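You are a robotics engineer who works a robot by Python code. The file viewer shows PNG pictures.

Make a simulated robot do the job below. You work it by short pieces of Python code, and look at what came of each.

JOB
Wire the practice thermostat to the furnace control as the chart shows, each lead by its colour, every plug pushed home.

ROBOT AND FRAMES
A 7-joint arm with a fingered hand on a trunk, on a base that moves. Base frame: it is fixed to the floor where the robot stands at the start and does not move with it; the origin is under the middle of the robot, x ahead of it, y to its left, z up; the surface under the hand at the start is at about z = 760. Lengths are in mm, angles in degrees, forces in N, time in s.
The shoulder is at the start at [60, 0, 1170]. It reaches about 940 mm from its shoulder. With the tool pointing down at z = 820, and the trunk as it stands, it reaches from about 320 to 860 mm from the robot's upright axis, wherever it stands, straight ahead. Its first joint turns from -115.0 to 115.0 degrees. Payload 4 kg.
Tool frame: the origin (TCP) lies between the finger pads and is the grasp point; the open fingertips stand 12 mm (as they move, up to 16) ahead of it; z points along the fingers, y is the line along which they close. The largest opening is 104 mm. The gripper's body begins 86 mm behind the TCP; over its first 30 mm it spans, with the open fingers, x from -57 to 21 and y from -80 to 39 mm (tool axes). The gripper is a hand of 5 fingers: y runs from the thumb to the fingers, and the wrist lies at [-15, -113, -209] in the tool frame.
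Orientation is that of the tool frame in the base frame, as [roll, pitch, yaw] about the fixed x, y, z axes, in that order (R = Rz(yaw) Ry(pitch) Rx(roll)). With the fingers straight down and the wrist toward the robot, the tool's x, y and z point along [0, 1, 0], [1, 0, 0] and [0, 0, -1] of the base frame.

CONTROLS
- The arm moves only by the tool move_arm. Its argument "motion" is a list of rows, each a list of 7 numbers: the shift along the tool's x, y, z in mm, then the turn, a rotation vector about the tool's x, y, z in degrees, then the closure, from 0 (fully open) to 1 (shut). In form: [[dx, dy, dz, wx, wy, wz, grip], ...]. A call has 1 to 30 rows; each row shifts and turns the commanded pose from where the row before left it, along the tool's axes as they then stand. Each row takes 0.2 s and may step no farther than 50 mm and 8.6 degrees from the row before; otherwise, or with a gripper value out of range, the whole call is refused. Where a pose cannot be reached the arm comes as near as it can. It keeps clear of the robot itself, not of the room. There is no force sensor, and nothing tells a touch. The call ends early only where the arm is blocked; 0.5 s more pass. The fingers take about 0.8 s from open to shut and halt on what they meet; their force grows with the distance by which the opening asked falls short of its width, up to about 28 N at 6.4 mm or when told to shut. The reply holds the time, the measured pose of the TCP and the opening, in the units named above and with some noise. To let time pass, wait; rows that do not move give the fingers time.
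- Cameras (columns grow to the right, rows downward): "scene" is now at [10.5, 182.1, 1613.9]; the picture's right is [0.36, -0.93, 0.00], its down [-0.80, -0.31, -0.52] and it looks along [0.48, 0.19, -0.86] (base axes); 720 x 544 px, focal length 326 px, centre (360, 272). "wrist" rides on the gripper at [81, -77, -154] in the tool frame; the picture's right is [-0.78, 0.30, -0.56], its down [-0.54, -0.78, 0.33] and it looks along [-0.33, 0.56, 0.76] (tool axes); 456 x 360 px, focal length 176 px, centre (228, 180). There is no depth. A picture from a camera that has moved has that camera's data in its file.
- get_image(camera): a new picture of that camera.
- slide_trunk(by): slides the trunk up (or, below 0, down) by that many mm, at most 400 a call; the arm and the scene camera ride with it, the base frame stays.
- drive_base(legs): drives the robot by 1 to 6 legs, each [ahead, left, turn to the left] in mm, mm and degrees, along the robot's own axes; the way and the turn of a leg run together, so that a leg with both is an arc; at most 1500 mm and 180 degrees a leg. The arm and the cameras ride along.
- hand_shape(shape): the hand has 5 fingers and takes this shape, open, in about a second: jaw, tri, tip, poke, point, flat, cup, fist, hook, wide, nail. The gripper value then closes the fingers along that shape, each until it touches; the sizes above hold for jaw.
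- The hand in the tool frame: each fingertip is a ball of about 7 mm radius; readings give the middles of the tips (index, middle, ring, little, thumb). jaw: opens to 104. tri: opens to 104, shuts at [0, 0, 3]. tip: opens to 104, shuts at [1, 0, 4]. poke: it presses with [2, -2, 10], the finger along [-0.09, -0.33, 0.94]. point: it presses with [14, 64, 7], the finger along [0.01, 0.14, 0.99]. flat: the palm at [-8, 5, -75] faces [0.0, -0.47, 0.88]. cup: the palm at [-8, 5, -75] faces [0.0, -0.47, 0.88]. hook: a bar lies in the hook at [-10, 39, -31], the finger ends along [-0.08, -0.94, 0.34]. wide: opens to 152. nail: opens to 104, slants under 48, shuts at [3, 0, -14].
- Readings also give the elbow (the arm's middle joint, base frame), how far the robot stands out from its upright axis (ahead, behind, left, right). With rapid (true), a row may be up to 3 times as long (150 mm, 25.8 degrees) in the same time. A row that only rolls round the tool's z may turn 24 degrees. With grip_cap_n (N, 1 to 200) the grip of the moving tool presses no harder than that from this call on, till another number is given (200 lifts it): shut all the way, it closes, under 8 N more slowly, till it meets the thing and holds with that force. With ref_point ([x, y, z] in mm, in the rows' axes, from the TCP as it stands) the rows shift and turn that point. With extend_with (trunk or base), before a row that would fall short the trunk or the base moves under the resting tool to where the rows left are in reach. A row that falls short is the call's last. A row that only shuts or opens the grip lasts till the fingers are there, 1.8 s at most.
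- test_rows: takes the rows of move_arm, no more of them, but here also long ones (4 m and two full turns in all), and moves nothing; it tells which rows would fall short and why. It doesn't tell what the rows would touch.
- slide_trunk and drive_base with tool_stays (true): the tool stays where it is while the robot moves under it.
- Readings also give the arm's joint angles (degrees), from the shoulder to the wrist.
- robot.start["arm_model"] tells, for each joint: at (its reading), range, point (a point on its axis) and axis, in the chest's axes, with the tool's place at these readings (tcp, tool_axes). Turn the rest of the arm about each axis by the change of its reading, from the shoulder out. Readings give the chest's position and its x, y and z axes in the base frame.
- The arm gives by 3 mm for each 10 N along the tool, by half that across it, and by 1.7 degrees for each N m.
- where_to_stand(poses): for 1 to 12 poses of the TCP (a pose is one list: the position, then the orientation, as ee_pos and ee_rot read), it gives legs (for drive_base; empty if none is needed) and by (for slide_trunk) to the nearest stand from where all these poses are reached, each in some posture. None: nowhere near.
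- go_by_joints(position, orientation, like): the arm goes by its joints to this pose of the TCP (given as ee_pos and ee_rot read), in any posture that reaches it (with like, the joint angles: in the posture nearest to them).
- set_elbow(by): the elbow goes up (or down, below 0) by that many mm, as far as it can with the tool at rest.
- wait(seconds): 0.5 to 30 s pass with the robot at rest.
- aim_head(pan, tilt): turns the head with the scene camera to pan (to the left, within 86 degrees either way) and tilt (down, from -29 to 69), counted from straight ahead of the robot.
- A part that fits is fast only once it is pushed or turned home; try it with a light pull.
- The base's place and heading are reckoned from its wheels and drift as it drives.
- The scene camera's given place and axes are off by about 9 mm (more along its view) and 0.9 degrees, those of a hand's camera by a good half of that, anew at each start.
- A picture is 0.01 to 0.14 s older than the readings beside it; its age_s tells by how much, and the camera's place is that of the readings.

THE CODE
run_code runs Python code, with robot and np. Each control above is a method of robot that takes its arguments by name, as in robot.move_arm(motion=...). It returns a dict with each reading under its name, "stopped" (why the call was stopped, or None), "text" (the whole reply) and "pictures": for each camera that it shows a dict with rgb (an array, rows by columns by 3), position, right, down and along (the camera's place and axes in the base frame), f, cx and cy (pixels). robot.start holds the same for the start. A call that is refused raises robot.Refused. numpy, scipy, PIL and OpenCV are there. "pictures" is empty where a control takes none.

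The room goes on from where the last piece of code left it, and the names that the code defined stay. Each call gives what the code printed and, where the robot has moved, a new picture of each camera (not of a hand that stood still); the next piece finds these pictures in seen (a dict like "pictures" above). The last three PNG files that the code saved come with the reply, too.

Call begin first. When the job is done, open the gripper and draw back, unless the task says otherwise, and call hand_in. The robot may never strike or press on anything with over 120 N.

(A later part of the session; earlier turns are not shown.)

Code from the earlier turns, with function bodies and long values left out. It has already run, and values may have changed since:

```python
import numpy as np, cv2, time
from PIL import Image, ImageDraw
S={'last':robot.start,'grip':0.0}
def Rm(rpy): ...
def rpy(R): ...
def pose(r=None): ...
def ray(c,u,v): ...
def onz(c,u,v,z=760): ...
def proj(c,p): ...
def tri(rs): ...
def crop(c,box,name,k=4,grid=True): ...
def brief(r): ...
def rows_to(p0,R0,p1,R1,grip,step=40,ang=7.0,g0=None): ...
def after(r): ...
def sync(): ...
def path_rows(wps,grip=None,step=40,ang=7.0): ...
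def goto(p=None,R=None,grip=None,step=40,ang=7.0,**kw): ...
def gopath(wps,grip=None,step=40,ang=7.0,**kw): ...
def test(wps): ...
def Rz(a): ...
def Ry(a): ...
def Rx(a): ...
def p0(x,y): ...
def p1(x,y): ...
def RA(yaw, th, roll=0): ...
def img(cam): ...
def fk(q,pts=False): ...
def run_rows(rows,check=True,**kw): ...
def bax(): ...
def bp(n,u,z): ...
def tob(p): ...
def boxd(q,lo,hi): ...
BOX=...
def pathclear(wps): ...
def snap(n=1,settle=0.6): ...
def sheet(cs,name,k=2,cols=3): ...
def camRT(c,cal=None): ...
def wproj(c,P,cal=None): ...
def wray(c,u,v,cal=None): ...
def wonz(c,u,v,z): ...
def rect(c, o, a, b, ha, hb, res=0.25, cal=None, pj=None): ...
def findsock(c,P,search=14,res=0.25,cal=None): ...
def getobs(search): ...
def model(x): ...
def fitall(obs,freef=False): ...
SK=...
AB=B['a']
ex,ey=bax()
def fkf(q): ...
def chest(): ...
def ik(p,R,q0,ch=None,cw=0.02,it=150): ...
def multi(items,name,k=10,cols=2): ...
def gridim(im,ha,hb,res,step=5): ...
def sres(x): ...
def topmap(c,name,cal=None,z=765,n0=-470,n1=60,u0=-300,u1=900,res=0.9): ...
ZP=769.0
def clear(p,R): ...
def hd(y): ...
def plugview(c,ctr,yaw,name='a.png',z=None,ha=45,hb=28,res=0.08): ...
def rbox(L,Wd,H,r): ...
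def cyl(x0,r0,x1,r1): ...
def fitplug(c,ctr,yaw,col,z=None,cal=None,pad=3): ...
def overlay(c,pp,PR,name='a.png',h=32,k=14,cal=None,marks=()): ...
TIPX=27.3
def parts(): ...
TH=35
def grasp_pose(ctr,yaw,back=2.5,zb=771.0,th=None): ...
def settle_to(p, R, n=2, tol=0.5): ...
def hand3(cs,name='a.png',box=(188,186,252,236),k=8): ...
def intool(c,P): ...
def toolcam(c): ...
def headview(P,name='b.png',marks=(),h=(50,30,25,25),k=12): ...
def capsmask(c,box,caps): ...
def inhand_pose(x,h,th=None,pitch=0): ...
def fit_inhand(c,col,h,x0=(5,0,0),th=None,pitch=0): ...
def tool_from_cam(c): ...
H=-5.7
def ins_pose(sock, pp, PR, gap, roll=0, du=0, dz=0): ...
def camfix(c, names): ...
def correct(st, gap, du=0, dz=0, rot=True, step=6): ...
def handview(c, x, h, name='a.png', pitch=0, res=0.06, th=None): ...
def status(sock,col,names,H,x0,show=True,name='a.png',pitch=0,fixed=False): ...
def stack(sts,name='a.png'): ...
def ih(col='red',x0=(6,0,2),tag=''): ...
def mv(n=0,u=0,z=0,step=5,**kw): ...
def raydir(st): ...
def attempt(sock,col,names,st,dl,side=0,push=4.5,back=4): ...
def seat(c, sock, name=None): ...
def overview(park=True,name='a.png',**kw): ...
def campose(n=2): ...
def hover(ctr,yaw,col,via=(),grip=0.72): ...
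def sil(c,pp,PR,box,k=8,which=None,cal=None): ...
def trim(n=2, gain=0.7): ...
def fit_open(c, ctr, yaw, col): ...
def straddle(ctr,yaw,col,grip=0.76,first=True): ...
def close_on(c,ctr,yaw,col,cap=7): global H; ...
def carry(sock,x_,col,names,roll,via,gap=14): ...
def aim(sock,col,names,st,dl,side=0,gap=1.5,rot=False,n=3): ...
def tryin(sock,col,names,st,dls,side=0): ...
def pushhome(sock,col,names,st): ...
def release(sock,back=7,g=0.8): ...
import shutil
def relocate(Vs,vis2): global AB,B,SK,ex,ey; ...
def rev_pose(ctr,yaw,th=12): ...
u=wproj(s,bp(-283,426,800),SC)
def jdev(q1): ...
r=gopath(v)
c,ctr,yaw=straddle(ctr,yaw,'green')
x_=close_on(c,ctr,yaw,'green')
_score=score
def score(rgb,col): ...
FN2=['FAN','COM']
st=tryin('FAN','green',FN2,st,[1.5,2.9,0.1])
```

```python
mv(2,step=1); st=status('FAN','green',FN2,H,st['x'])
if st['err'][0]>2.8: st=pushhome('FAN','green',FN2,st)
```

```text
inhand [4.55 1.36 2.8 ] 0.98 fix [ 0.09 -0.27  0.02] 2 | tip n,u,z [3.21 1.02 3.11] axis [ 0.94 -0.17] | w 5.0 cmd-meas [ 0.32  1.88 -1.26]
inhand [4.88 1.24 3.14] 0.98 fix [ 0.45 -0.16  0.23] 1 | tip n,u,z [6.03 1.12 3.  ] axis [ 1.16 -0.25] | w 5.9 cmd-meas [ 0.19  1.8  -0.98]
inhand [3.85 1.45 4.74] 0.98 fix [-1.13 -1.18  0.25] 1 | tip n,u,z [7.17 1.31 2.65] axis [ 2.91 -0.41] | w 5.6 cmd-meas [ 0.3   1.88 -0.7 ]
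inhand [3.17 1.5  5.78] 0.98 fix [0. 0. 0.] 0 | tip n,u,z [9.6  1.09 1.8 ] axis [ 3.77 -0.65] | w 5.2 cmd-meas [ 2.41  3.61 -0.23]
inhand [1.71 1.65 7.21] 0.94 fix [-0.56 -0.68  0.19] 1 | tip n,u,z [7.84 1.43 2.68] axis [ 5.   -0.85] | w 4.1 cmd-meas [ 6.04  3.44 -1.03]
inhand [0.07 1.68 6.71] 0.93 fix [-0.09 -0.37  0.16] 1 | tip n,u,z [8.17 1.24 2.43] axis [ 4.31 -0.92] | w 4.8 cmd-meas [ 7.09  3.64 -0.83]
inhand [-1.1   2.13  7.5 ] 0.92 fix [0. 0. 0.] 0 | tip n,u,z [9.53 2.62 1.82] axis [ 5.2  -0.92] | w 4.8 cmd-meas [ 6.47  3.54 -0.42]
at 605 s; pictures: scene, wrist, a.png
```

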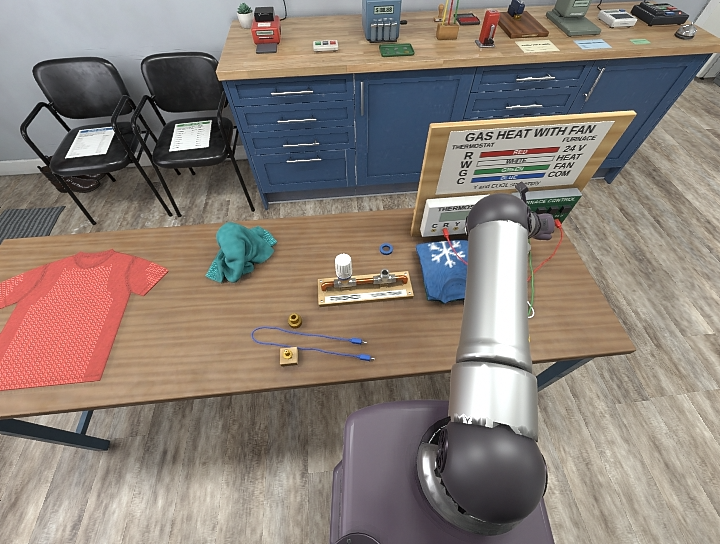

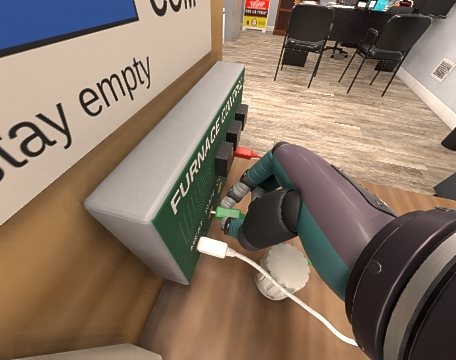

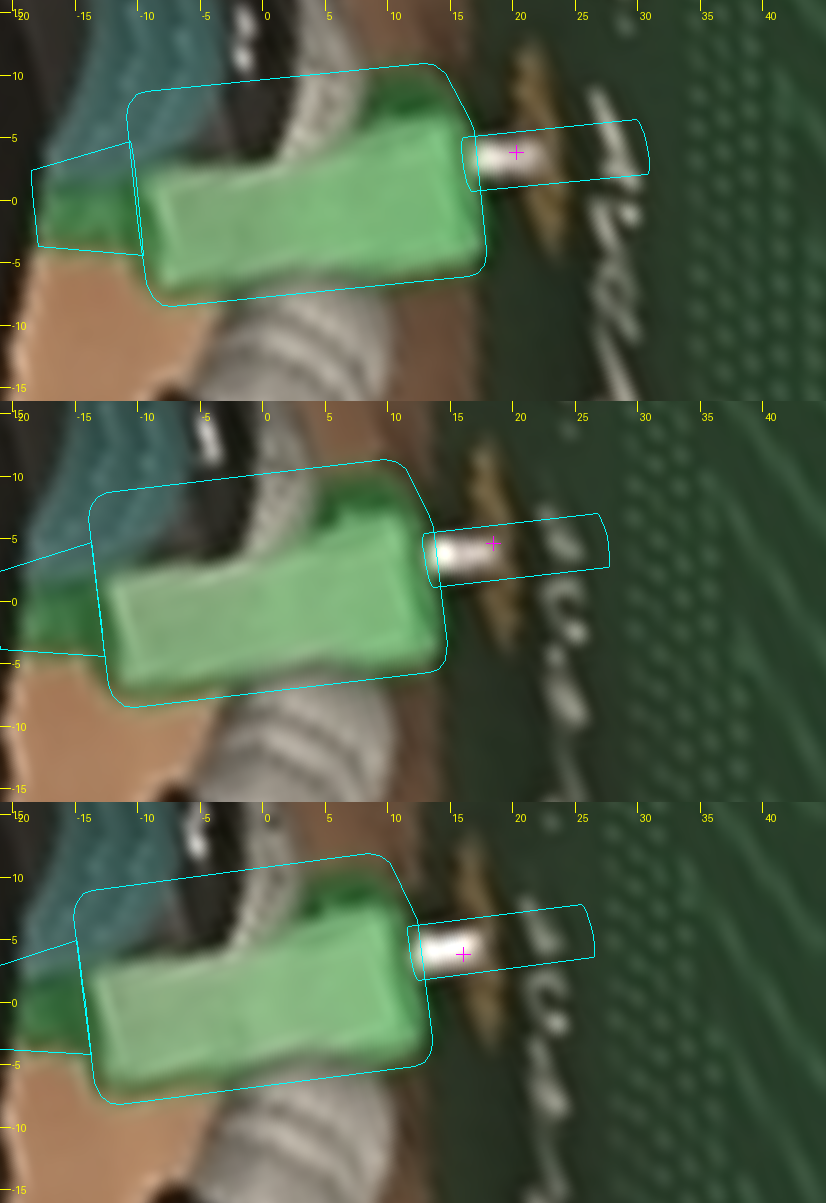

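```python
mv(-8,0.5,step=2,check=False); s1=status('FAN','green',FN2,H,(3,1.5,4),show=False)
run_rows([[0,0,0,0,0,0,0.83]],check=False); robot.wait(seconds=0.5)
s2=status('FAN','green',FN2,H,s1['x'],show=False); stack([s1,s2])
```

```text
inhand [-0.01  2.13  6.35] 0.93 fix [-0.34 -0.11 -0.04] 1 | tip n,u,z [8.13 1.45 2.29] axis [ 4.2 -0.6] | w 4.8 cmd-meas [ 0.67  4.62 -0.79]
inhand [-2.32  1.97 -0.72] 0.8 fix [-0.33 -0.27  0.05] 1 | tip n,u,z [ 8.34 -0.14  1.88] axis [-2.52  0.2 ] | w 18.0 cmd-meas [-1.81  2.76  0.1 ]
at 609 s; pictures: scene, wrist, a.png
```

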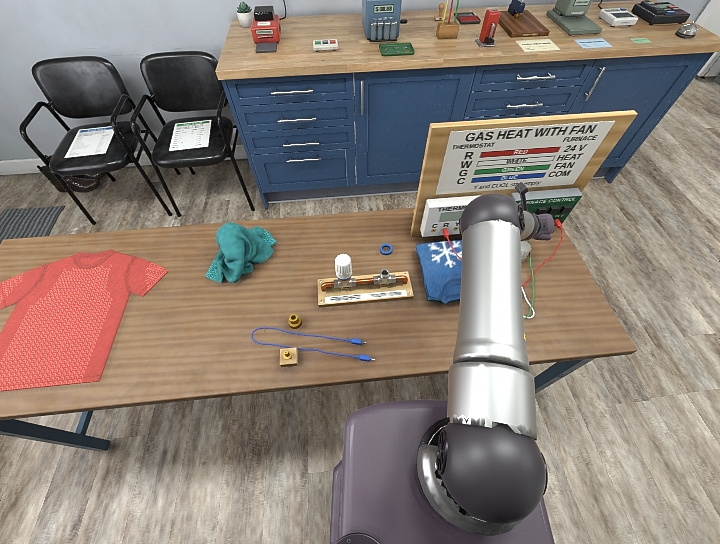

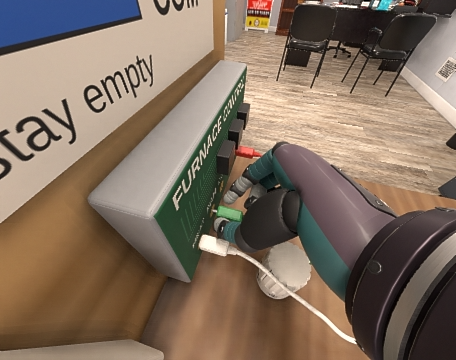

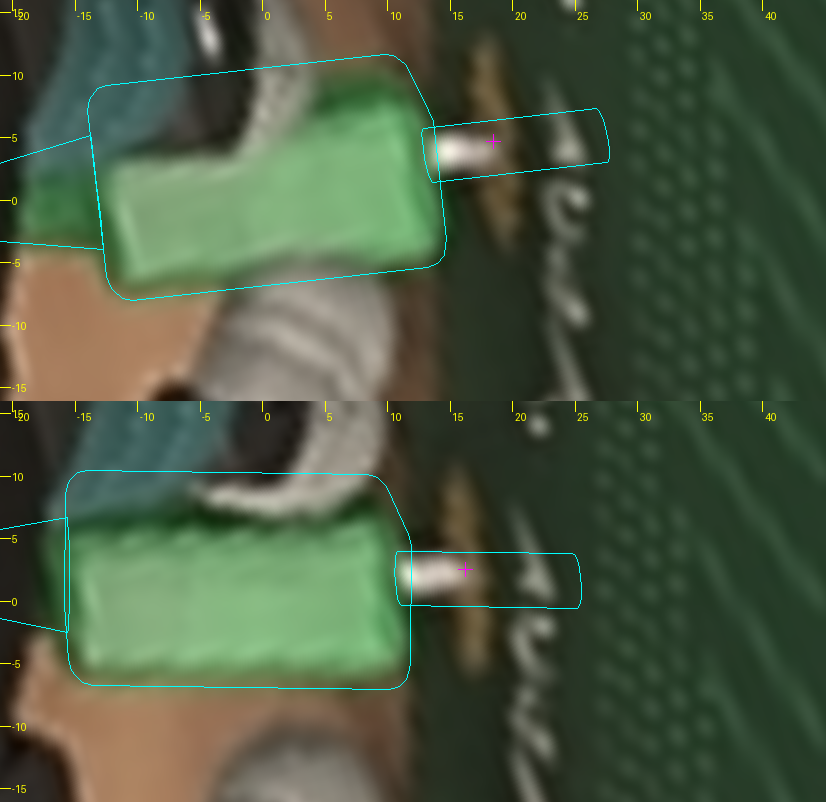

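```python
def regrasp(sock,col,names,st,depth,roll):
    global H
    Rt=Rz(AB)@Rx(roll)@RA(0,TH); ball=SK[sock]+ex*(depth-TIPX-2.5)+[0,0,0.3]
    want=ball-Rt@np.array([0.5,-0.8,3.5]); have=st['p']+st['d']; e=want-have; print('shift',e@ex,e@ey,e[2])
    goto(S['cmd'][0]+e,Rt@st['R'].T@S['cmd'][1],step=3)
    H=-3.2
    s=status(sock,col,names,H,(4.5,0.8,0),show=False)
    run_rows([[0,0,0,0,0,0,1.0]],grip_cap_n=8,check=False); robot.wait(seconds=0.5)
    s2=status(sock,col,names,H,s['x'],show=False); stack([s,s2]); return s2
st=regrasp('FAN','green',FN2,s2,8.6,-5)
```

```text
shift -6.9417148126589305 -0.035622499433761425 -4.001696843064678
inhand [ 5.74 -1.12  0.48] 0.87 fix [ 0.19 -0.63  0.31] 2 | tip n,u,z [ 8.36 -0.89 -0.8 ] axis [ 0.55 -0.08] | w 18.0 cmd-meas [-0.27  1.55  0.97]
inhand [ 5.17  0.01 -1.86] 0.97 fix [ 0.25 -0.72  0.28] 2 | tip n,u,z [ 7.79 -1.13 -0.8 ] axis [-1.81  0.13] | w 8.4 cmd-meas [-0.23  1.69  0.95]
at 614 s; pictures: scene, wrist, a.png
```

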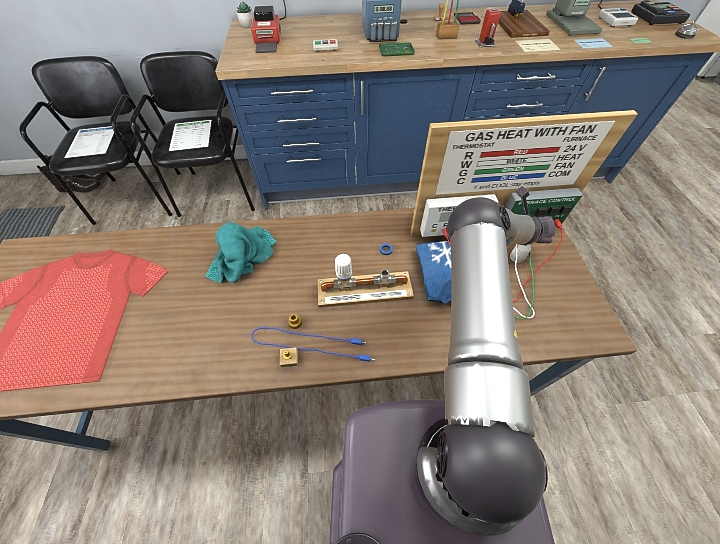

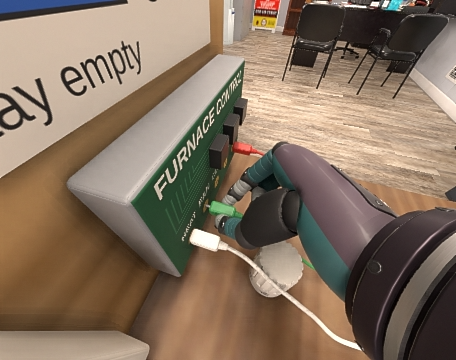

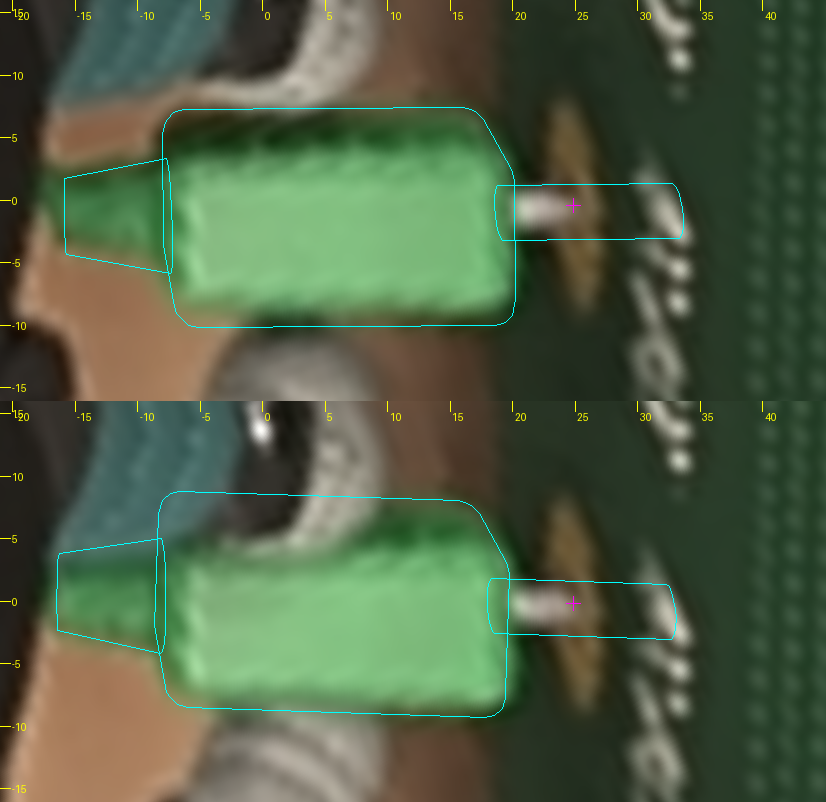

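```python
sts=[]
for d,cap in [(3,18),(3,22),(3,24),(2.5,24),(2,24)]:
    run_rows([[0,0,0,0,0,0,1.0]],grip_cap_n=cap,check=False); mv(d,step=1.5,check=False)
    s=status('FAN','green',FN2,H,st['x'],show=False); sts.append(s); st=s
    if abs(s['x'][2])>7 or s['x'][0]<1.5: print('shifts'); break
stack(sts[-3:])
```

```text
inhand [ 4.22 -0.08  1.42] 0.98 fix [ 0.04 -0.82  0.44] 1 | tip n,u,z [ 7.92 -1.01 -1.02] axis [ 1.33 -0.3 ] | w 6.8 cmd-meas [1.46 2.88 1.12]
inhand [3.67 0.01 1.81] 0.98 fix [-0.53 -0.49  0.08] 1 | tip n,u,z [ 7.97 -1.26 -0.88] axis [ 1.55 -0.42] | w 6.1 cmd-meas [3.32 3.71 0.54]
inhand [3.23 0.02 1.97] 0.97 fix [-0.56  0.16 -0.26] 1 | tip n,u,z [ 8.4  -1.7  -1.77] axis [ 1.62 -0.64] | w 6.4 cmd-meas [5.49 4.84 0.98]
inhand [2.5  0.31 2.55] 0.97 fix [-0.   -0.18  0.09] 1 | tip n,u,z [ 8.52 -1.4  -1.32] axis [ 2.08 -0.65] | w 6.5 cmd-meas [7.65 4.63 0.86]
inhand [1.62 0.82 2.68] 0.96 fix [-0.49 -1.04  0.38] 1 | tip n,u,z [ 9.12 -1.83 -2.51] axis [ 2.21 -0.71] | w 6.5 cmd-meas [7.59 4.86 2.28]
at 623 s; pictures: scene, wrist, a.png
```

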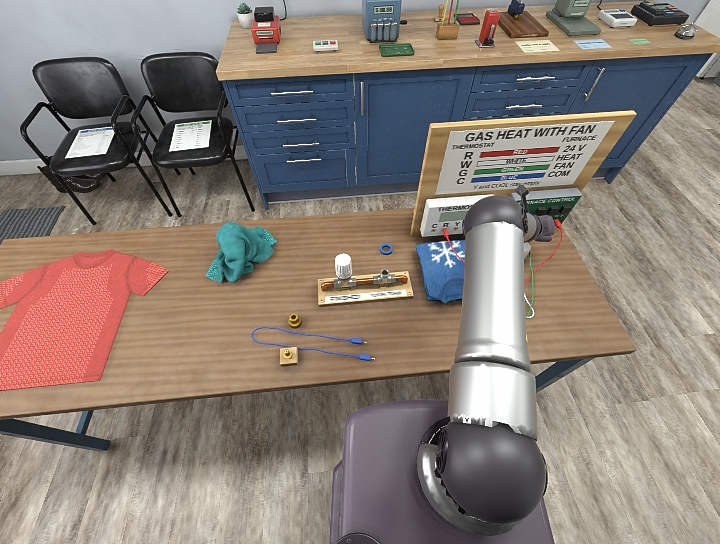

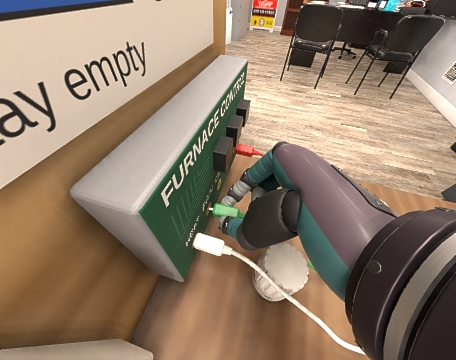

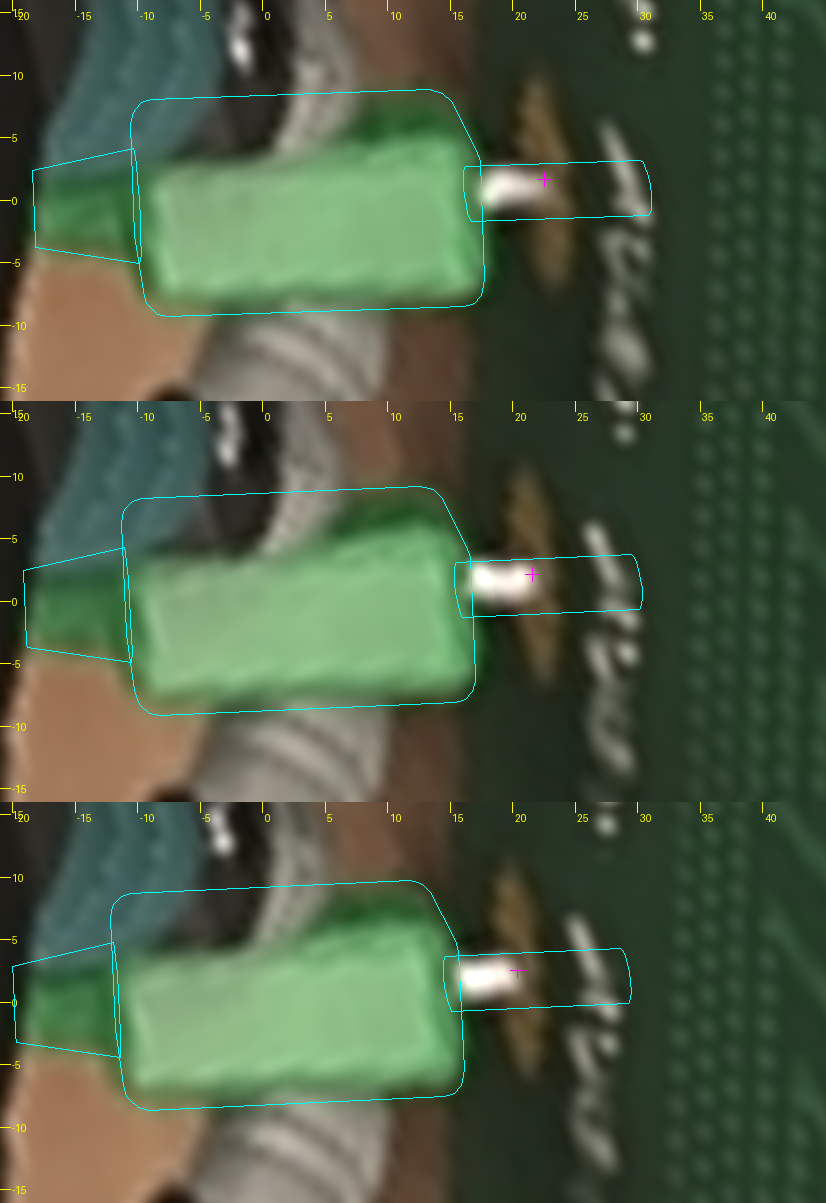

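```python
mv(-10,-0.5,step=2,check=False); s1=status('FAN','green',FN2,H,(3,0.5,2),show=False)
run_rows([[0,0,0,0,0,0,0.83]],check=False); robot.wait(seconds=0.5)
s2=status('FAN','green',FN2,H,s1['x'],show=False); stack([s1,s2],'b.png')
run_rows([[0,0,-7,0,0,0,0.83]]*3); mv(-15,0,25,step=10); trim()
v=[(bp(-70,-150,885),RA(AB,35,-20)),(bp(-62,-215,872),RA(AB,35,-48))]; pc=pathclear(v); t=test(v)['text'].split('\n')[0]; print(pc,t)
assert min(pc.values())>10 and t.startswith('every')
r=gopath(v,step=15,ang=5); brief(r); c=snap(3); FS=c
u=wproj(c,SK['FAN']-ex*18); crop(c,(u[0]-55,u[1]-45,u[0]+55,u[1]+45),'a.png',9);
```

```text
inhand [3.23 0.67 1.29] 0.98 fix [ 0.04  0.18 -0.13] 2 | tip n,u,z [ 8.55 -1.22 -0.98] axis [ 1.13 -0.18] | w 6.5 cmd-meas [0.47 4.23 0.5 ]
inhand [ 2.89  0.85 -0.56] 0.91 fix [-0.99 -0.33 -0.15] 1 | tip n,u,z [ 8.57 -0.93 -0.67] axis [-0.5   0.01] | w 20.8 cmd-meas [-0.97  2.97  0.26]
{'board': 68, 'units': 41, 'shirt': 81, 'cap': 42, 'valve': 282, 'vhead': 419, 'cloth': 649, 'pipe': 268, 'brass': 580, 'table': 79} would fall short: row 2 (row 2: the arm would meet the robot's body; short by 39.0 mm and 16.0 degrees; another posture of the arm reaches the last pose; with extend_with the robot looks for a place from which the rows are in reach)
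Traceback (most recent call last):
  File "code101", line 7, in <module>
    assert min(pc.values())>10 and t.startswith('every')
           ^^^^^^^^^^^^^^^^^^^^^^^^^^^^^^^^^^^^^^^^^^^^^
AssertionError
at 630 s; pictures: scene, wrist, b.png
```

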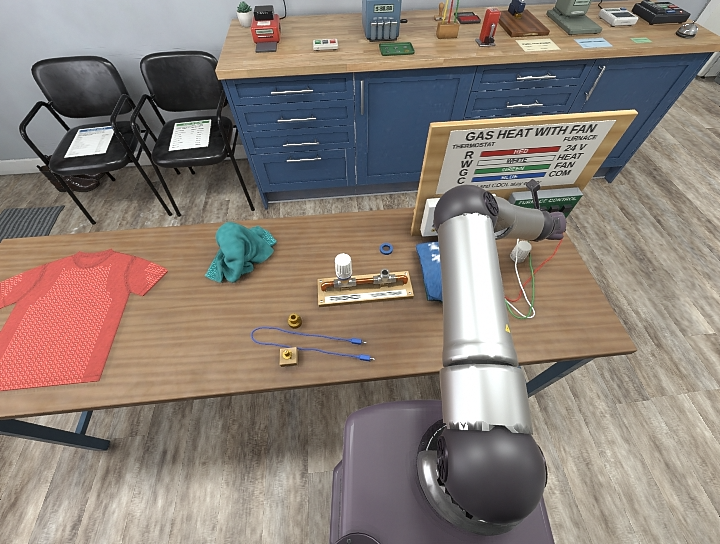

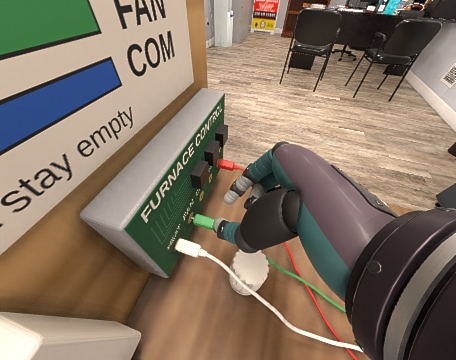

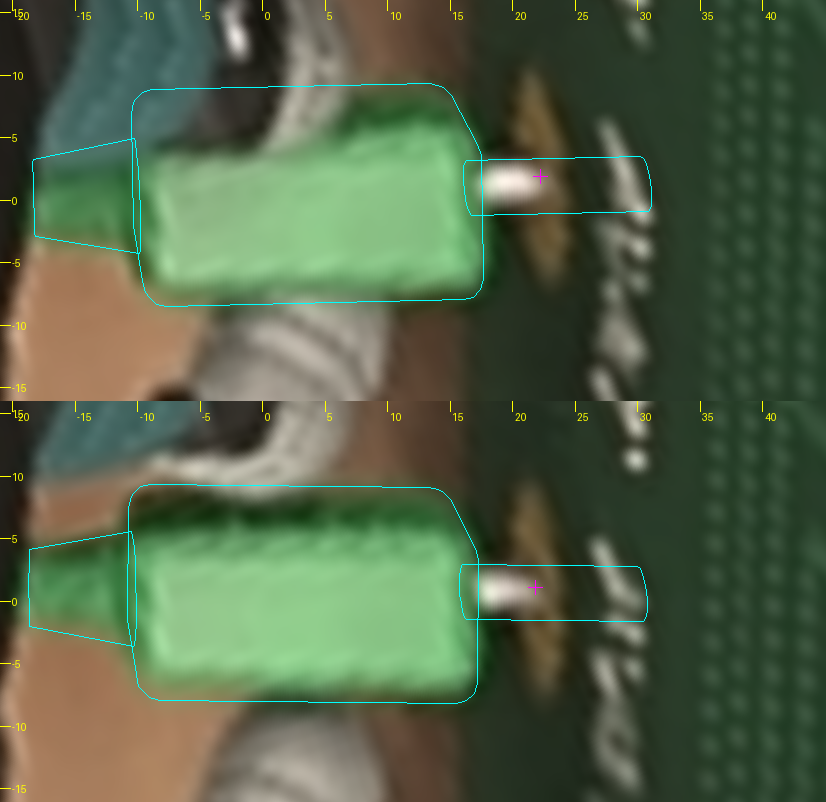

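```python
views=[(bp(-62,-165,878),RA(AB,35,-28)),(bp(-62,-100,890),RA(AB,35,0)),(bp(-62,-60,895),RA(AB,35,45))]
pc=pathclear(views); t=test(views)['text'].split('\n')[0]; print(pc,t)
assert min(pc.values())>10 and t.startswith('every')
FV=[]
for v in views: r=goto(*v,step=15,ang=5); FV.append(snap(3))
ims=[]
for c in FV:
    d,ob=camfix(c,['COM','COOL']); ims.append(np.array(overlay(c,SK['FAN']-d+ex*(8.5-TIPX),Rz(AB)@Rx(-5),None,h=36,k=7)))
Image.fromarray(np.hstack(ims)).save('a.png')
```

```text
{'board': 66, 'units': 39, 'shirt': 125, 'cap': 41, 'valve': 288, 'vhead': 417, 'cloth': 646, 'pipe': 266, 'brass': 577, 'table': 93} every row is in reach
at 637 s; pictures: scene, wrist, a.png
```

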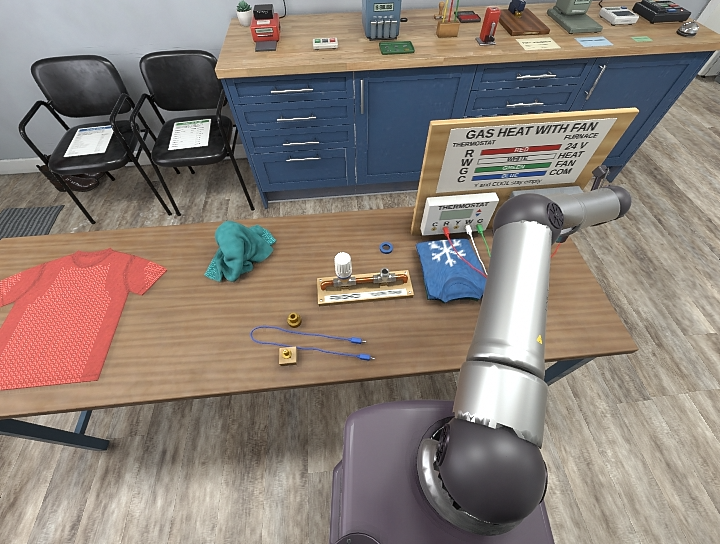

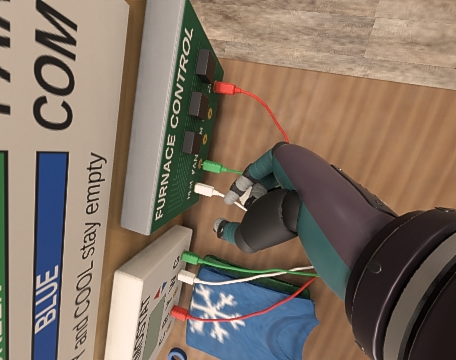

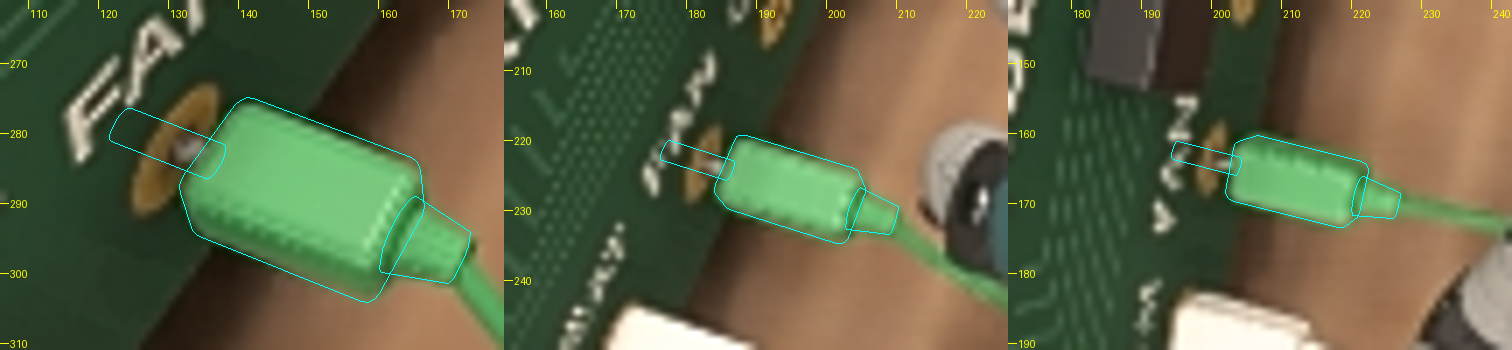

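```python
def to_plug(sock,depth,roll,back=4.5,dz=0.0):
    Rt=Rz(AB)@Rx(roll)@RA(0,TH); ball=SK[sock]+ex*(depth-TIPX-back)+[0,0,dz]
    return ball-Rt@np.array([0.5,-0.8,3.5]),Rt
want,Rt=to_plug('FAN',8.5,-3)
v=[(bp(-62,-94,890),Rt),(want+[0,0,30]-ex*12,Rt)]; print(pathclear(v+[(want,Rt)]))
r=gopath(v,grip=0.82,step=12,ang=5); brief(r)
for i in range(2):
    c=snap(2); d,ob=camfix(c,['COM','COOL']); p,R=tool_from_cam(c); S['cmd']=(S['cmd'][0]+0.6*(p+d-S['cmd'][0]),S['cmd'][1]); goto(want+[0,0,30-12*(i+1)]-ex*(8-4*i),Rt,step=5)
goto(want,Rt,step=3); H=-3.2
s0=status('FAN','green',FN2,H,(6.5,0.8,0),show=False); stack([s0]); brief(S['last'])
```

```text
{'board': 42, 'units': 15, 'shirt': 120, 'cap': 29, 'valve': 285, 'vhead': 416, 'cloth': 644, 'pipe': 259, 'brass': 575, 'table': 53}
t 640.7 pos [693.1, -60.8, 859.6] rot [176.4, -34.9, 8.5] w 19.9 stop None 
  J [0.3, 86.7, -56.9, 63.0, 104.8, 13.8, 7.2] elbow [377.6, 304.5, 1180.6]
inhand [ 6.55  0.64 -0.43] 0.89 fix [-0.71 -1.08  0.13] 2 | tip n,u,z [ 8.55 -0.77 -1.21] axis [-0.42 -0.03] | w 19.9 cmd-meas [-1.25 -0.61  0.7 ]
t 646.0 pos [707.4, -58.8, 827.5] rot [176.4, -35.0, 8.7] w 19.9 stop None 
  J [2.5, 90.7, -55.1, 56.5, 96.8, 10.9, 16.4] elbow [379.3, 293.5, 1155.0]
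at 646 s; pictures: scene, wrist, a.png
```

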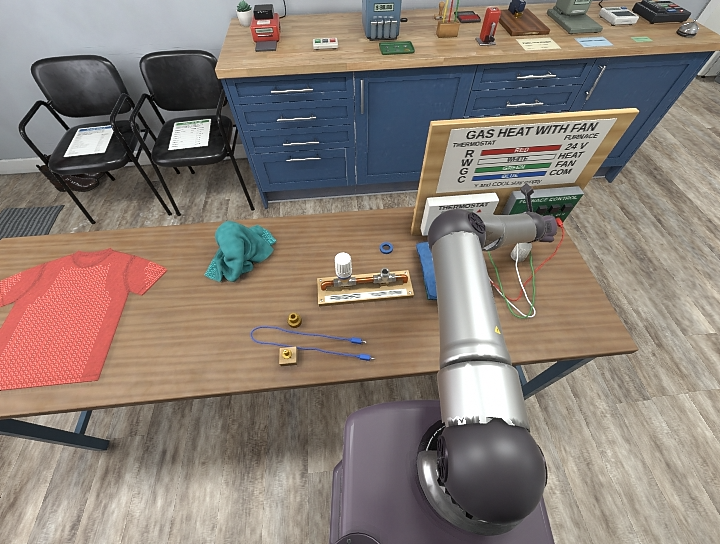

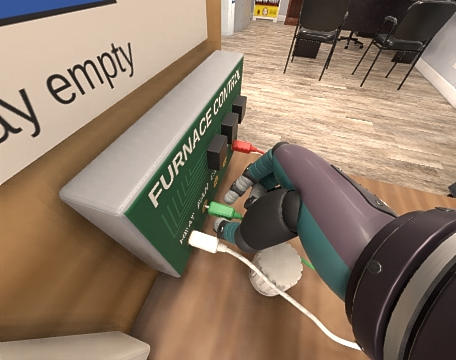

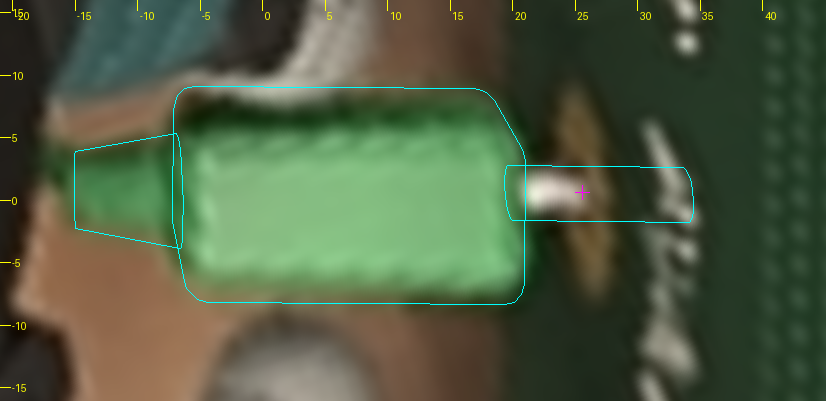

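```python
def steerpush(sock,col,names,st,plan,y0=-0.4,ff=0.35):
    sts=[]
    for d,cap in plan:
        yaw_=np.degrees(st['ax']@ey)-y0; du=ff*d+np.clip(0.3*yaw_,-0.8,0.8)
        run_rows([[0,0,0,0,0,0,1.0]],grip_cap_n=cap,check=False); mv(d,du,step=1.3,check=False)
        st=status(sock,col,names,H,st['x'],show=False); sts.append(st); S['pushed']=S.get('pushed',np.zeros(2))+[d,du]
        if abs(st['x'][2])>8 or st['x'][0]<1.0: print('shifts'); break
    stack(sts[-3:]); print('pushed',S['pushed']); return st
mv(z=0.8); H=-2.8; run_rows([[0,0,0,0,0,0,1.0]],grip_cap_n=8,check=False); st=status('FAN','green',FN2,H,s0['x'],show=False)
S['pushed']=np.zeros(2)
st=steerpush('FAN','green',FN2,st,[(2.5,18),(2.5,24),(2.5,28),(2.5,28)])
```

```text
inhand [ 6.15 -0.05  0.69] 0.96 fix [-1.32 -0.25 -0.59] 2 | tip n,u,z [7.89 0.33 1.03] axis [0.66 0.04] | w 11.8 cmd-meas [-1.49 -0.97 -0.96]
inhand [ 6.12 -0.06  2.51] 0.96 fix [-0.54 -0.95  0.25] 2 | tip n,u,z [ 8.05 -0.12  0.14] axis [ 2.36 -0.31] | w 9.0 cmd-meas [1.48 0.66 0.57]
inhand [ 5.36 -0.42  0.84] 0.98 fix [ 0.09 -0.46  0.09] 2 | tip n,u,z [ 8.53 -0.27  0.13] axis [ 0.68 -0.27] | w 8.0 cmd-meas [3.43 1.75 0.46]
inhand [ 4.95 -0.72  0.26] 0.98 fix [-0.52 -0.73  0.19] 1 | tip n,u,z [ 9.22 -0.54  0.03] axis [-0.08 -0.27] | w 7.9 cmd-meas [4.19 2.35 0.67]
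inhand [ 5.8  -1.07 -0.94] 0.98 fix [0. 0. 0.] 0 | tip n,u,z [14.75  0.15 -1.4 ] axis [-1.3  -0.08] | w 8.0 cmd-meas [2.62 2.35 2.03]
pushed [10.    5.04]
at 656 s; pictures: scene, wrist, a.png
```

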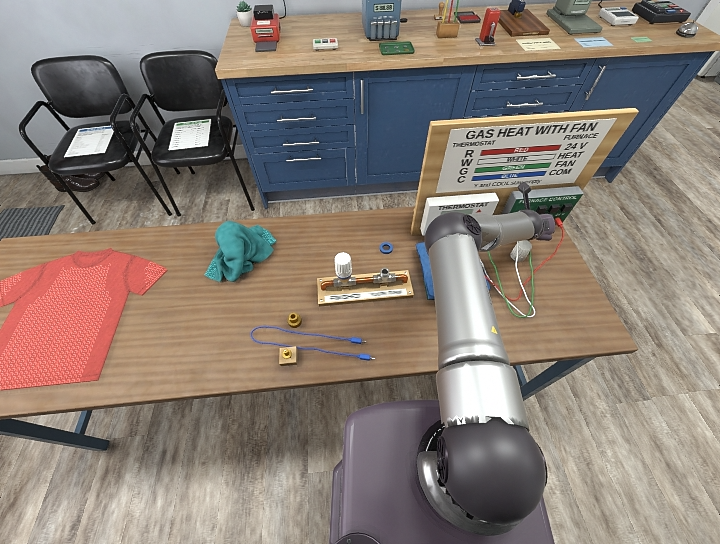

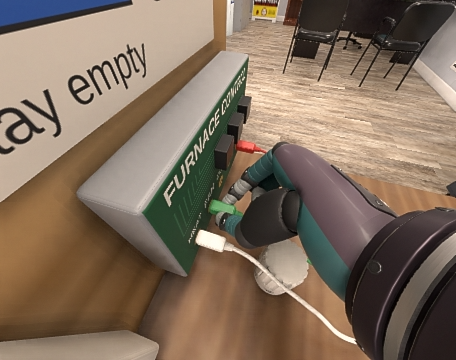

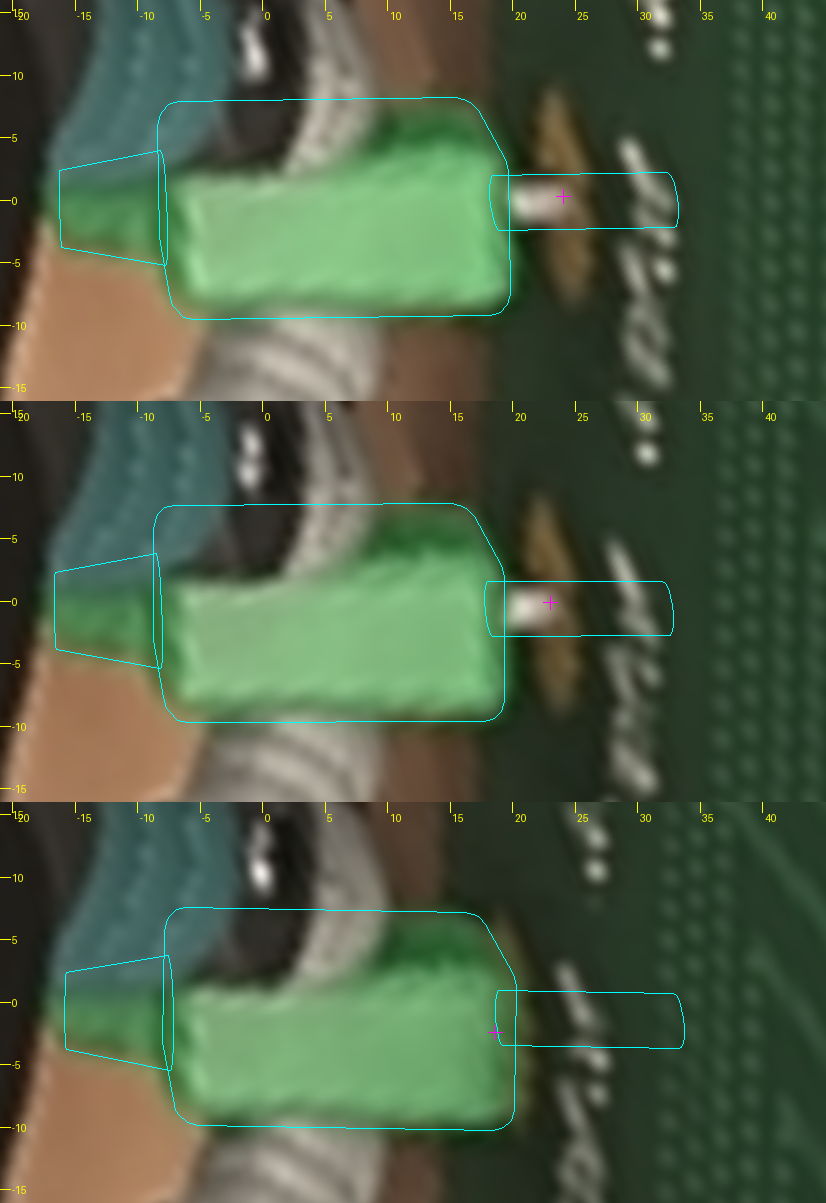

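```python
st=steerpush('FAN','green',FN2,st,[(3,28)])
mv(-7,-4.5,step=2,check=False); c=release('FAN',back=0.01,g=0.83)
v=[(bp(-130,-100,930),RA(AB,35,0)),(bp(-250,150,1000),RA(-10,35))]
print(pathclear(v)); r=gopath(v); brief(r); c=snap(2)
```

```text
inhand [ 4.94 -1.22 -0.2 ] 0.97 fix [0. 0. 0.] 0 | tip n,u,z [14.87 -0.12 -0.7 ] axis [-0.58 -0.31] | w 8.3 cmd-meas [4.62 3.59 1.21]
pushed [13.    5.82]
{'board': 79, 'units': 52, 'shirt': 143, 'cap': 36, 'valve': 247, 'vhead': 305, 'cloth': 506, 'pipe': 211, 'brass': 427, 'table': 91}
t 668.4 pos [455.3, 159.3, 999.3] rot [-180.0, -35.1, -10.2] w 18.9 stop None 
  J [-46.1, 42.0, -57.9, 126.4, 116.5, -10.6, -2.8] elbow [190.7, 479.7, 1417.0]
at 669 s; pictures: scene, wrist, a.png, b.png
```

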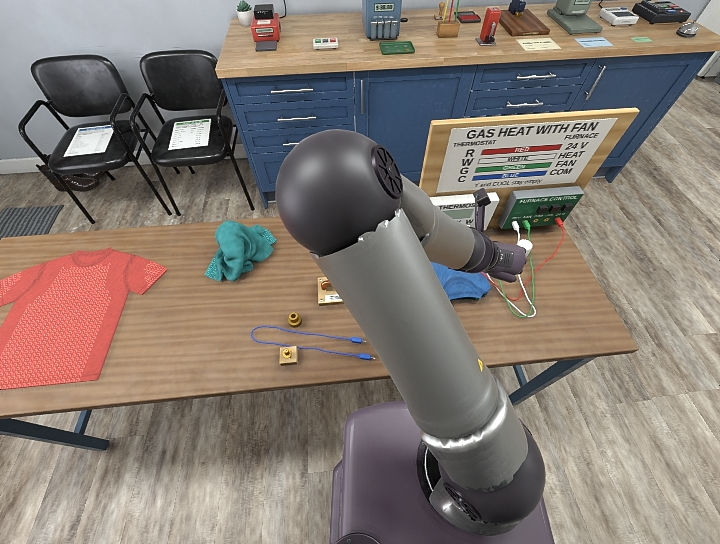

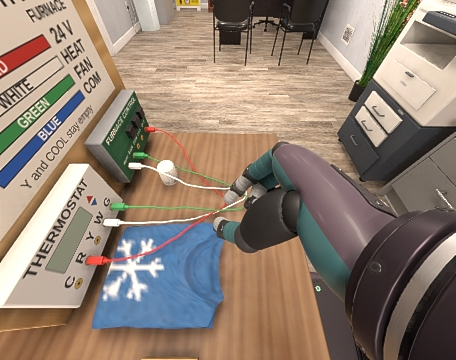

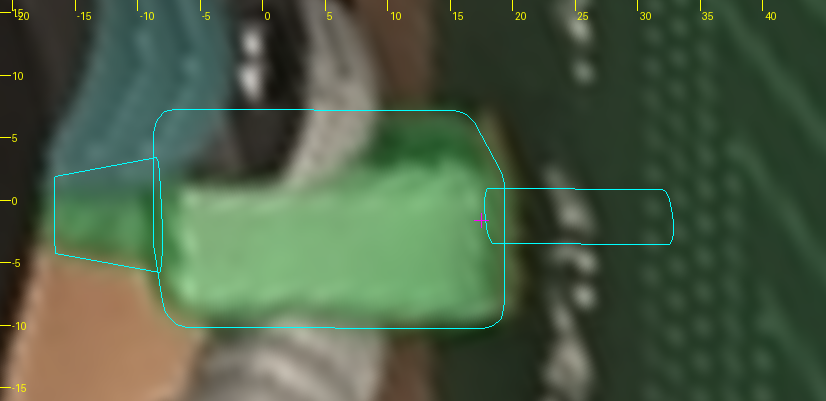

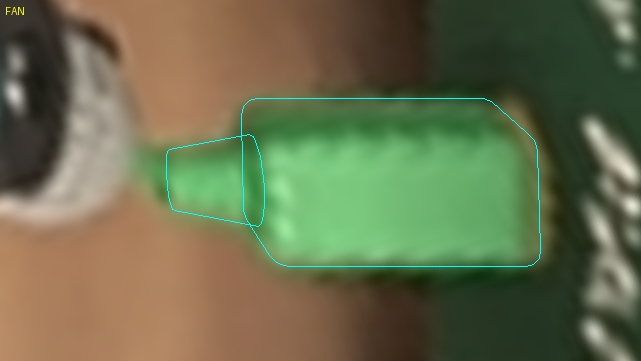

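```python
BOX['vhead']=([-176,478,755],[-124,530,912])
for nm,ct in [('near',bp(-371,462,ZP)),('far',bp(-323,482,ZP))]:
    gp,gR=grasp_pose(ct,AB-103); hp=gp+[0,0,22]-hd(AB-103)*28+hd(AB-13)*8
    q,e,m=ik(gp,gR,[0,70,50,100,130,-90,90]); print(nm,q.round(),round(e,1),round(m),clear(gp,gR),clear(hp,gR))
tp,tR=bp(-340,380,960),RA(-70,35)
q,e,m=ik(tp,tR,q); print(q.round(),e,m); print(jdev(q))
```

```text
near [  3.  94.  56.  82. 126. -92.  88.] 0.0 23 {'board': 336, 'units': 334, 'shirt': 219, 'cap': 527, 'valve': 84, 'vhead': 17, 'cloth': 148, 'pipe': 58, 'brass': 57, 'table': -1} {'board': 339, 'units': 342, 'shirt': 237, 'cap': 552, 'valve': 96, 'vhead': 35, 'cloth': 129, 'pipe': 68, 'brass': 39, 'table': 21}
far [ -2.  95.  57.  70. 127. -97.  83.] 0.0 18 {'board': 309, 'units': 313, 'shirt': 220, 'cap': 533, 'valve': 61, 'vhead': 10, 'cloth': 105, 'pipe': 27, 'brass': 37, 'table': -1} {'board': 315, 'units': 325, 'shirt': 241, 'cap': 560, 'valve': 60, 'vhead': 27, 'cloth': 89, 'pipe': 37, 'brass': 23, 'table': 21}
[  3.  55.  47. 103. 136. -96.  60.] 2.6027640892938964e-13 18.989334838612265
[[-249.  150. 1000.]
 [-256.  167.  953.]
 [-271.  198.  914.]
 [-292.  241.  891.]
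 [-313.  290.  888.]
 [-330.  340.  911.]
 [-340.  380.  960.]]
at 669 s; pictures: none, as the robot has not moved
```

```python
tp,tR=bp(-330,400,960),RA(80,12)
r=goto(bp(-280,250,1030),RA(20,25)); brief(r)
q,e,m=ik(tp,tR,[-10,30,0,125,0,-20,0]); print(q.round(),e,m,jdev(q)[:,2])
r=after(robot.go_by_joints(position=list(tp),orientation=list(rpy(tR)),like=[float(a) for a in q])); brief(r); S['cmd']=(tp,tR); trim()
def rev_hover(ctr,yaw,col):
    gp,gR=rev_pose(ctr,yaw); hp=gp+[0,0,28]+hd(yaw)*30+hd(yaw-90)*10
    v=[(hp+[0,0,60],gR),(hp,gR)]; t=test(v+[(gp,gR)])['text'].split('\n')[0]; print(pathclear(v),clear(gp,gR),t); assert t.startswith('every')
    r=gopath(v,grip=0.74,step=25); brief(r); trim(); c=snap(3)
    ctr,yaw,sc=fitplug(c,ctr,yaw,col); print(tob(ctr),yaw,sc); overlay(c,ctr,Rz(yaw),k=8); return ctr,yaw,sc
ctr,yaw,sc=rev_hover(bp(-371,462,ZP),AB-103,'blue')
```

```text
t 670.7 pos [415.2, 253.0, 1029.4] rot [179.9, -25.1, 20.1] w 18.9 stop None 
  J [-67.7, 27.0, -72.0, 137.3, 98.2, -4.3, -15.6] elbow [88.9, 456.2, 1472.8]
[-13.  17.   2. 147.  16. -23.  12.] 1.7716113028461295e-13 5.470036528742526 [1030.  995.  972.  957.  950.  951.  960.]
t 673.4 pos [347.2, 396.6, 960.7] rot [179.9, -11.8, 80.0] w 18.9 stop None 
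  J [-14.4, 17.2, -0.2, 146.6, 14.5, -22.8, 12.8] elbow [130.4, 336.0, 1497.9]
{'board': 329, 'units': 321, 'shirt': 162, 'cap': 450, 'valve': 141, 'vhead': 150, 'cloth': 370, 'pipe': 157, 'brass': 184, 'table': 28} {'board': 383, 'units': 372, 'shirt': 166, 'cap': 487, 'valve': 117, 'vhead': 143, 'cloth': 339, 'pipe': 141, 'brass': 153, 'table': 0} would fall short: row 1, 2, 3 (row 1: the arm would meet the robot's body; short by 14.0 mm and 0.0 degrees; another posture of the arm reaches the last pose; with extend_with the robot looks for a place from which the rows are in reach)
Traceback (most recent call last):
  File "code107", line 11, in <module>
    ctr,yaw,sc=rev_hover(bp(-371,462,ZP),AB-103,'blue')
               ~~~~~~~~~^^^^^^^^^^^^^^^^^^^^^^^^^^^^^^^
  File "code107", line 8, in rev_hover
    v=[(hp+[0,0,60],gR),(hp,gR)]; t=test(v+[(gp,gR)])['text'].split('\n')[0]; print(pathclear(v),clear(gp,gR),t); assert t.startswith('every')
                                                                                                                         ~~~~~~~~~~~~^^^^^^^^^
AssertionError
at 674 s; pictures: scene, wrist
```

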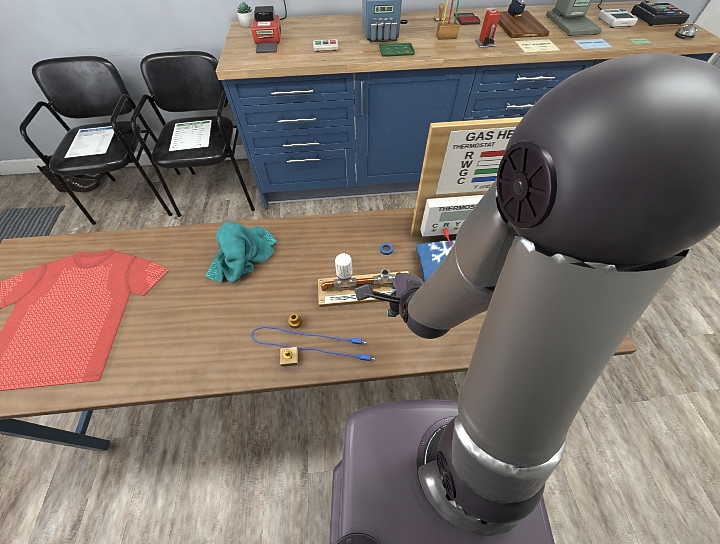

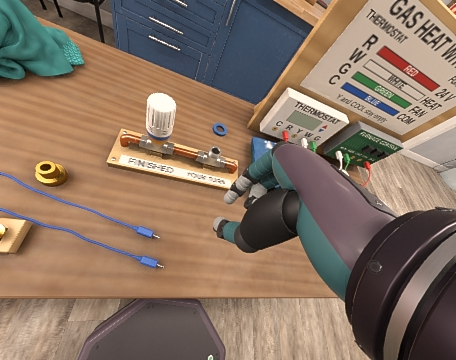

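```python
def up_pose(ctr,yaw,th=10): return grasp_pose(ctr,yaw,back=0,th=th,zb=771.3)
for nm,ct in [('near',bp(-371,462,ZP)),('far',bp(-323,482,ZP))]:
    gp,gR=up_pose(ct,AB-103); hp=gp+[0,0,25]-hd(AB-103)*25+hd(AB-13)*8
    q,e,m=ik(gp,gR,[0,70,50,100,130,-90,90]); print(nm,q.round(),round(e,1),round(m),clear(gp,gR)['vhead'],clear(hp,gR)['vhead'],min(clear(hp,gR).values()))
r=gopath([(bp(-290,330,1050),RA(40,20))]); brief(r)
tp,tR=bp(-300,300,1050),RA(-20,20)
q,e,m=ik(tp,tR,[10,20,30,115,120,-60,0]); print(q.round(),e,m); print(jdev(q)[:,2])
r=after(robot.go_by_joints(position=list(tp),orientation=list(rpy(tR)),like=[float(a) for a in q])); brief(r); S['cmd']=(tp,tR); trim()
r=goto(bp(-345,400,950),RA(-80,10)); brief(r)
```

```text
near [ 21.  96.  64.  96. 117. -81.  77.] 0.0 34 43 54 25
far [ 16.  97.  66.  85. 119. -85.  73.] 0.0 30 16 17 17
t 675.7 pos [394.2, 332.7, 1050.7] rot [-179.8, -20.0, 40.0] w 18.9 stop None 
  J [-31.6, 1.8, -18.5, 139.1, 101.0, -24.2, -39.6] elbow [37.9, 315.7, 1516.0]
[ 25.  27.  55. 120. 121. -81.  -2.] 2.3135016129419984e-13 32.10664334310364
[1050. 1047. 1043. 1038. 1036. 1039. 1050.]
t 678.3 pos [389.4, 301.5, 1050.6] rot [179.8, -20.1, -20.0] w 18.9 stop None 
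  J [23.3, 25.8, 52.9, 120.0, 121.8, -79.7, -2.3] elbow [171.0, 249.4, 1476.1]
t 681.2 pos [327.4, 395.8, 949.3] rot [-179.9, -9.9, -79.9] w 18.9 stop None 
  J [12.7, 49.4, 44.9, 104.1, 153.1, -80.8, 40.3] elbow [288.8, 252.5, 1392.8]
at 681 s; pictures: scene, wrist
```

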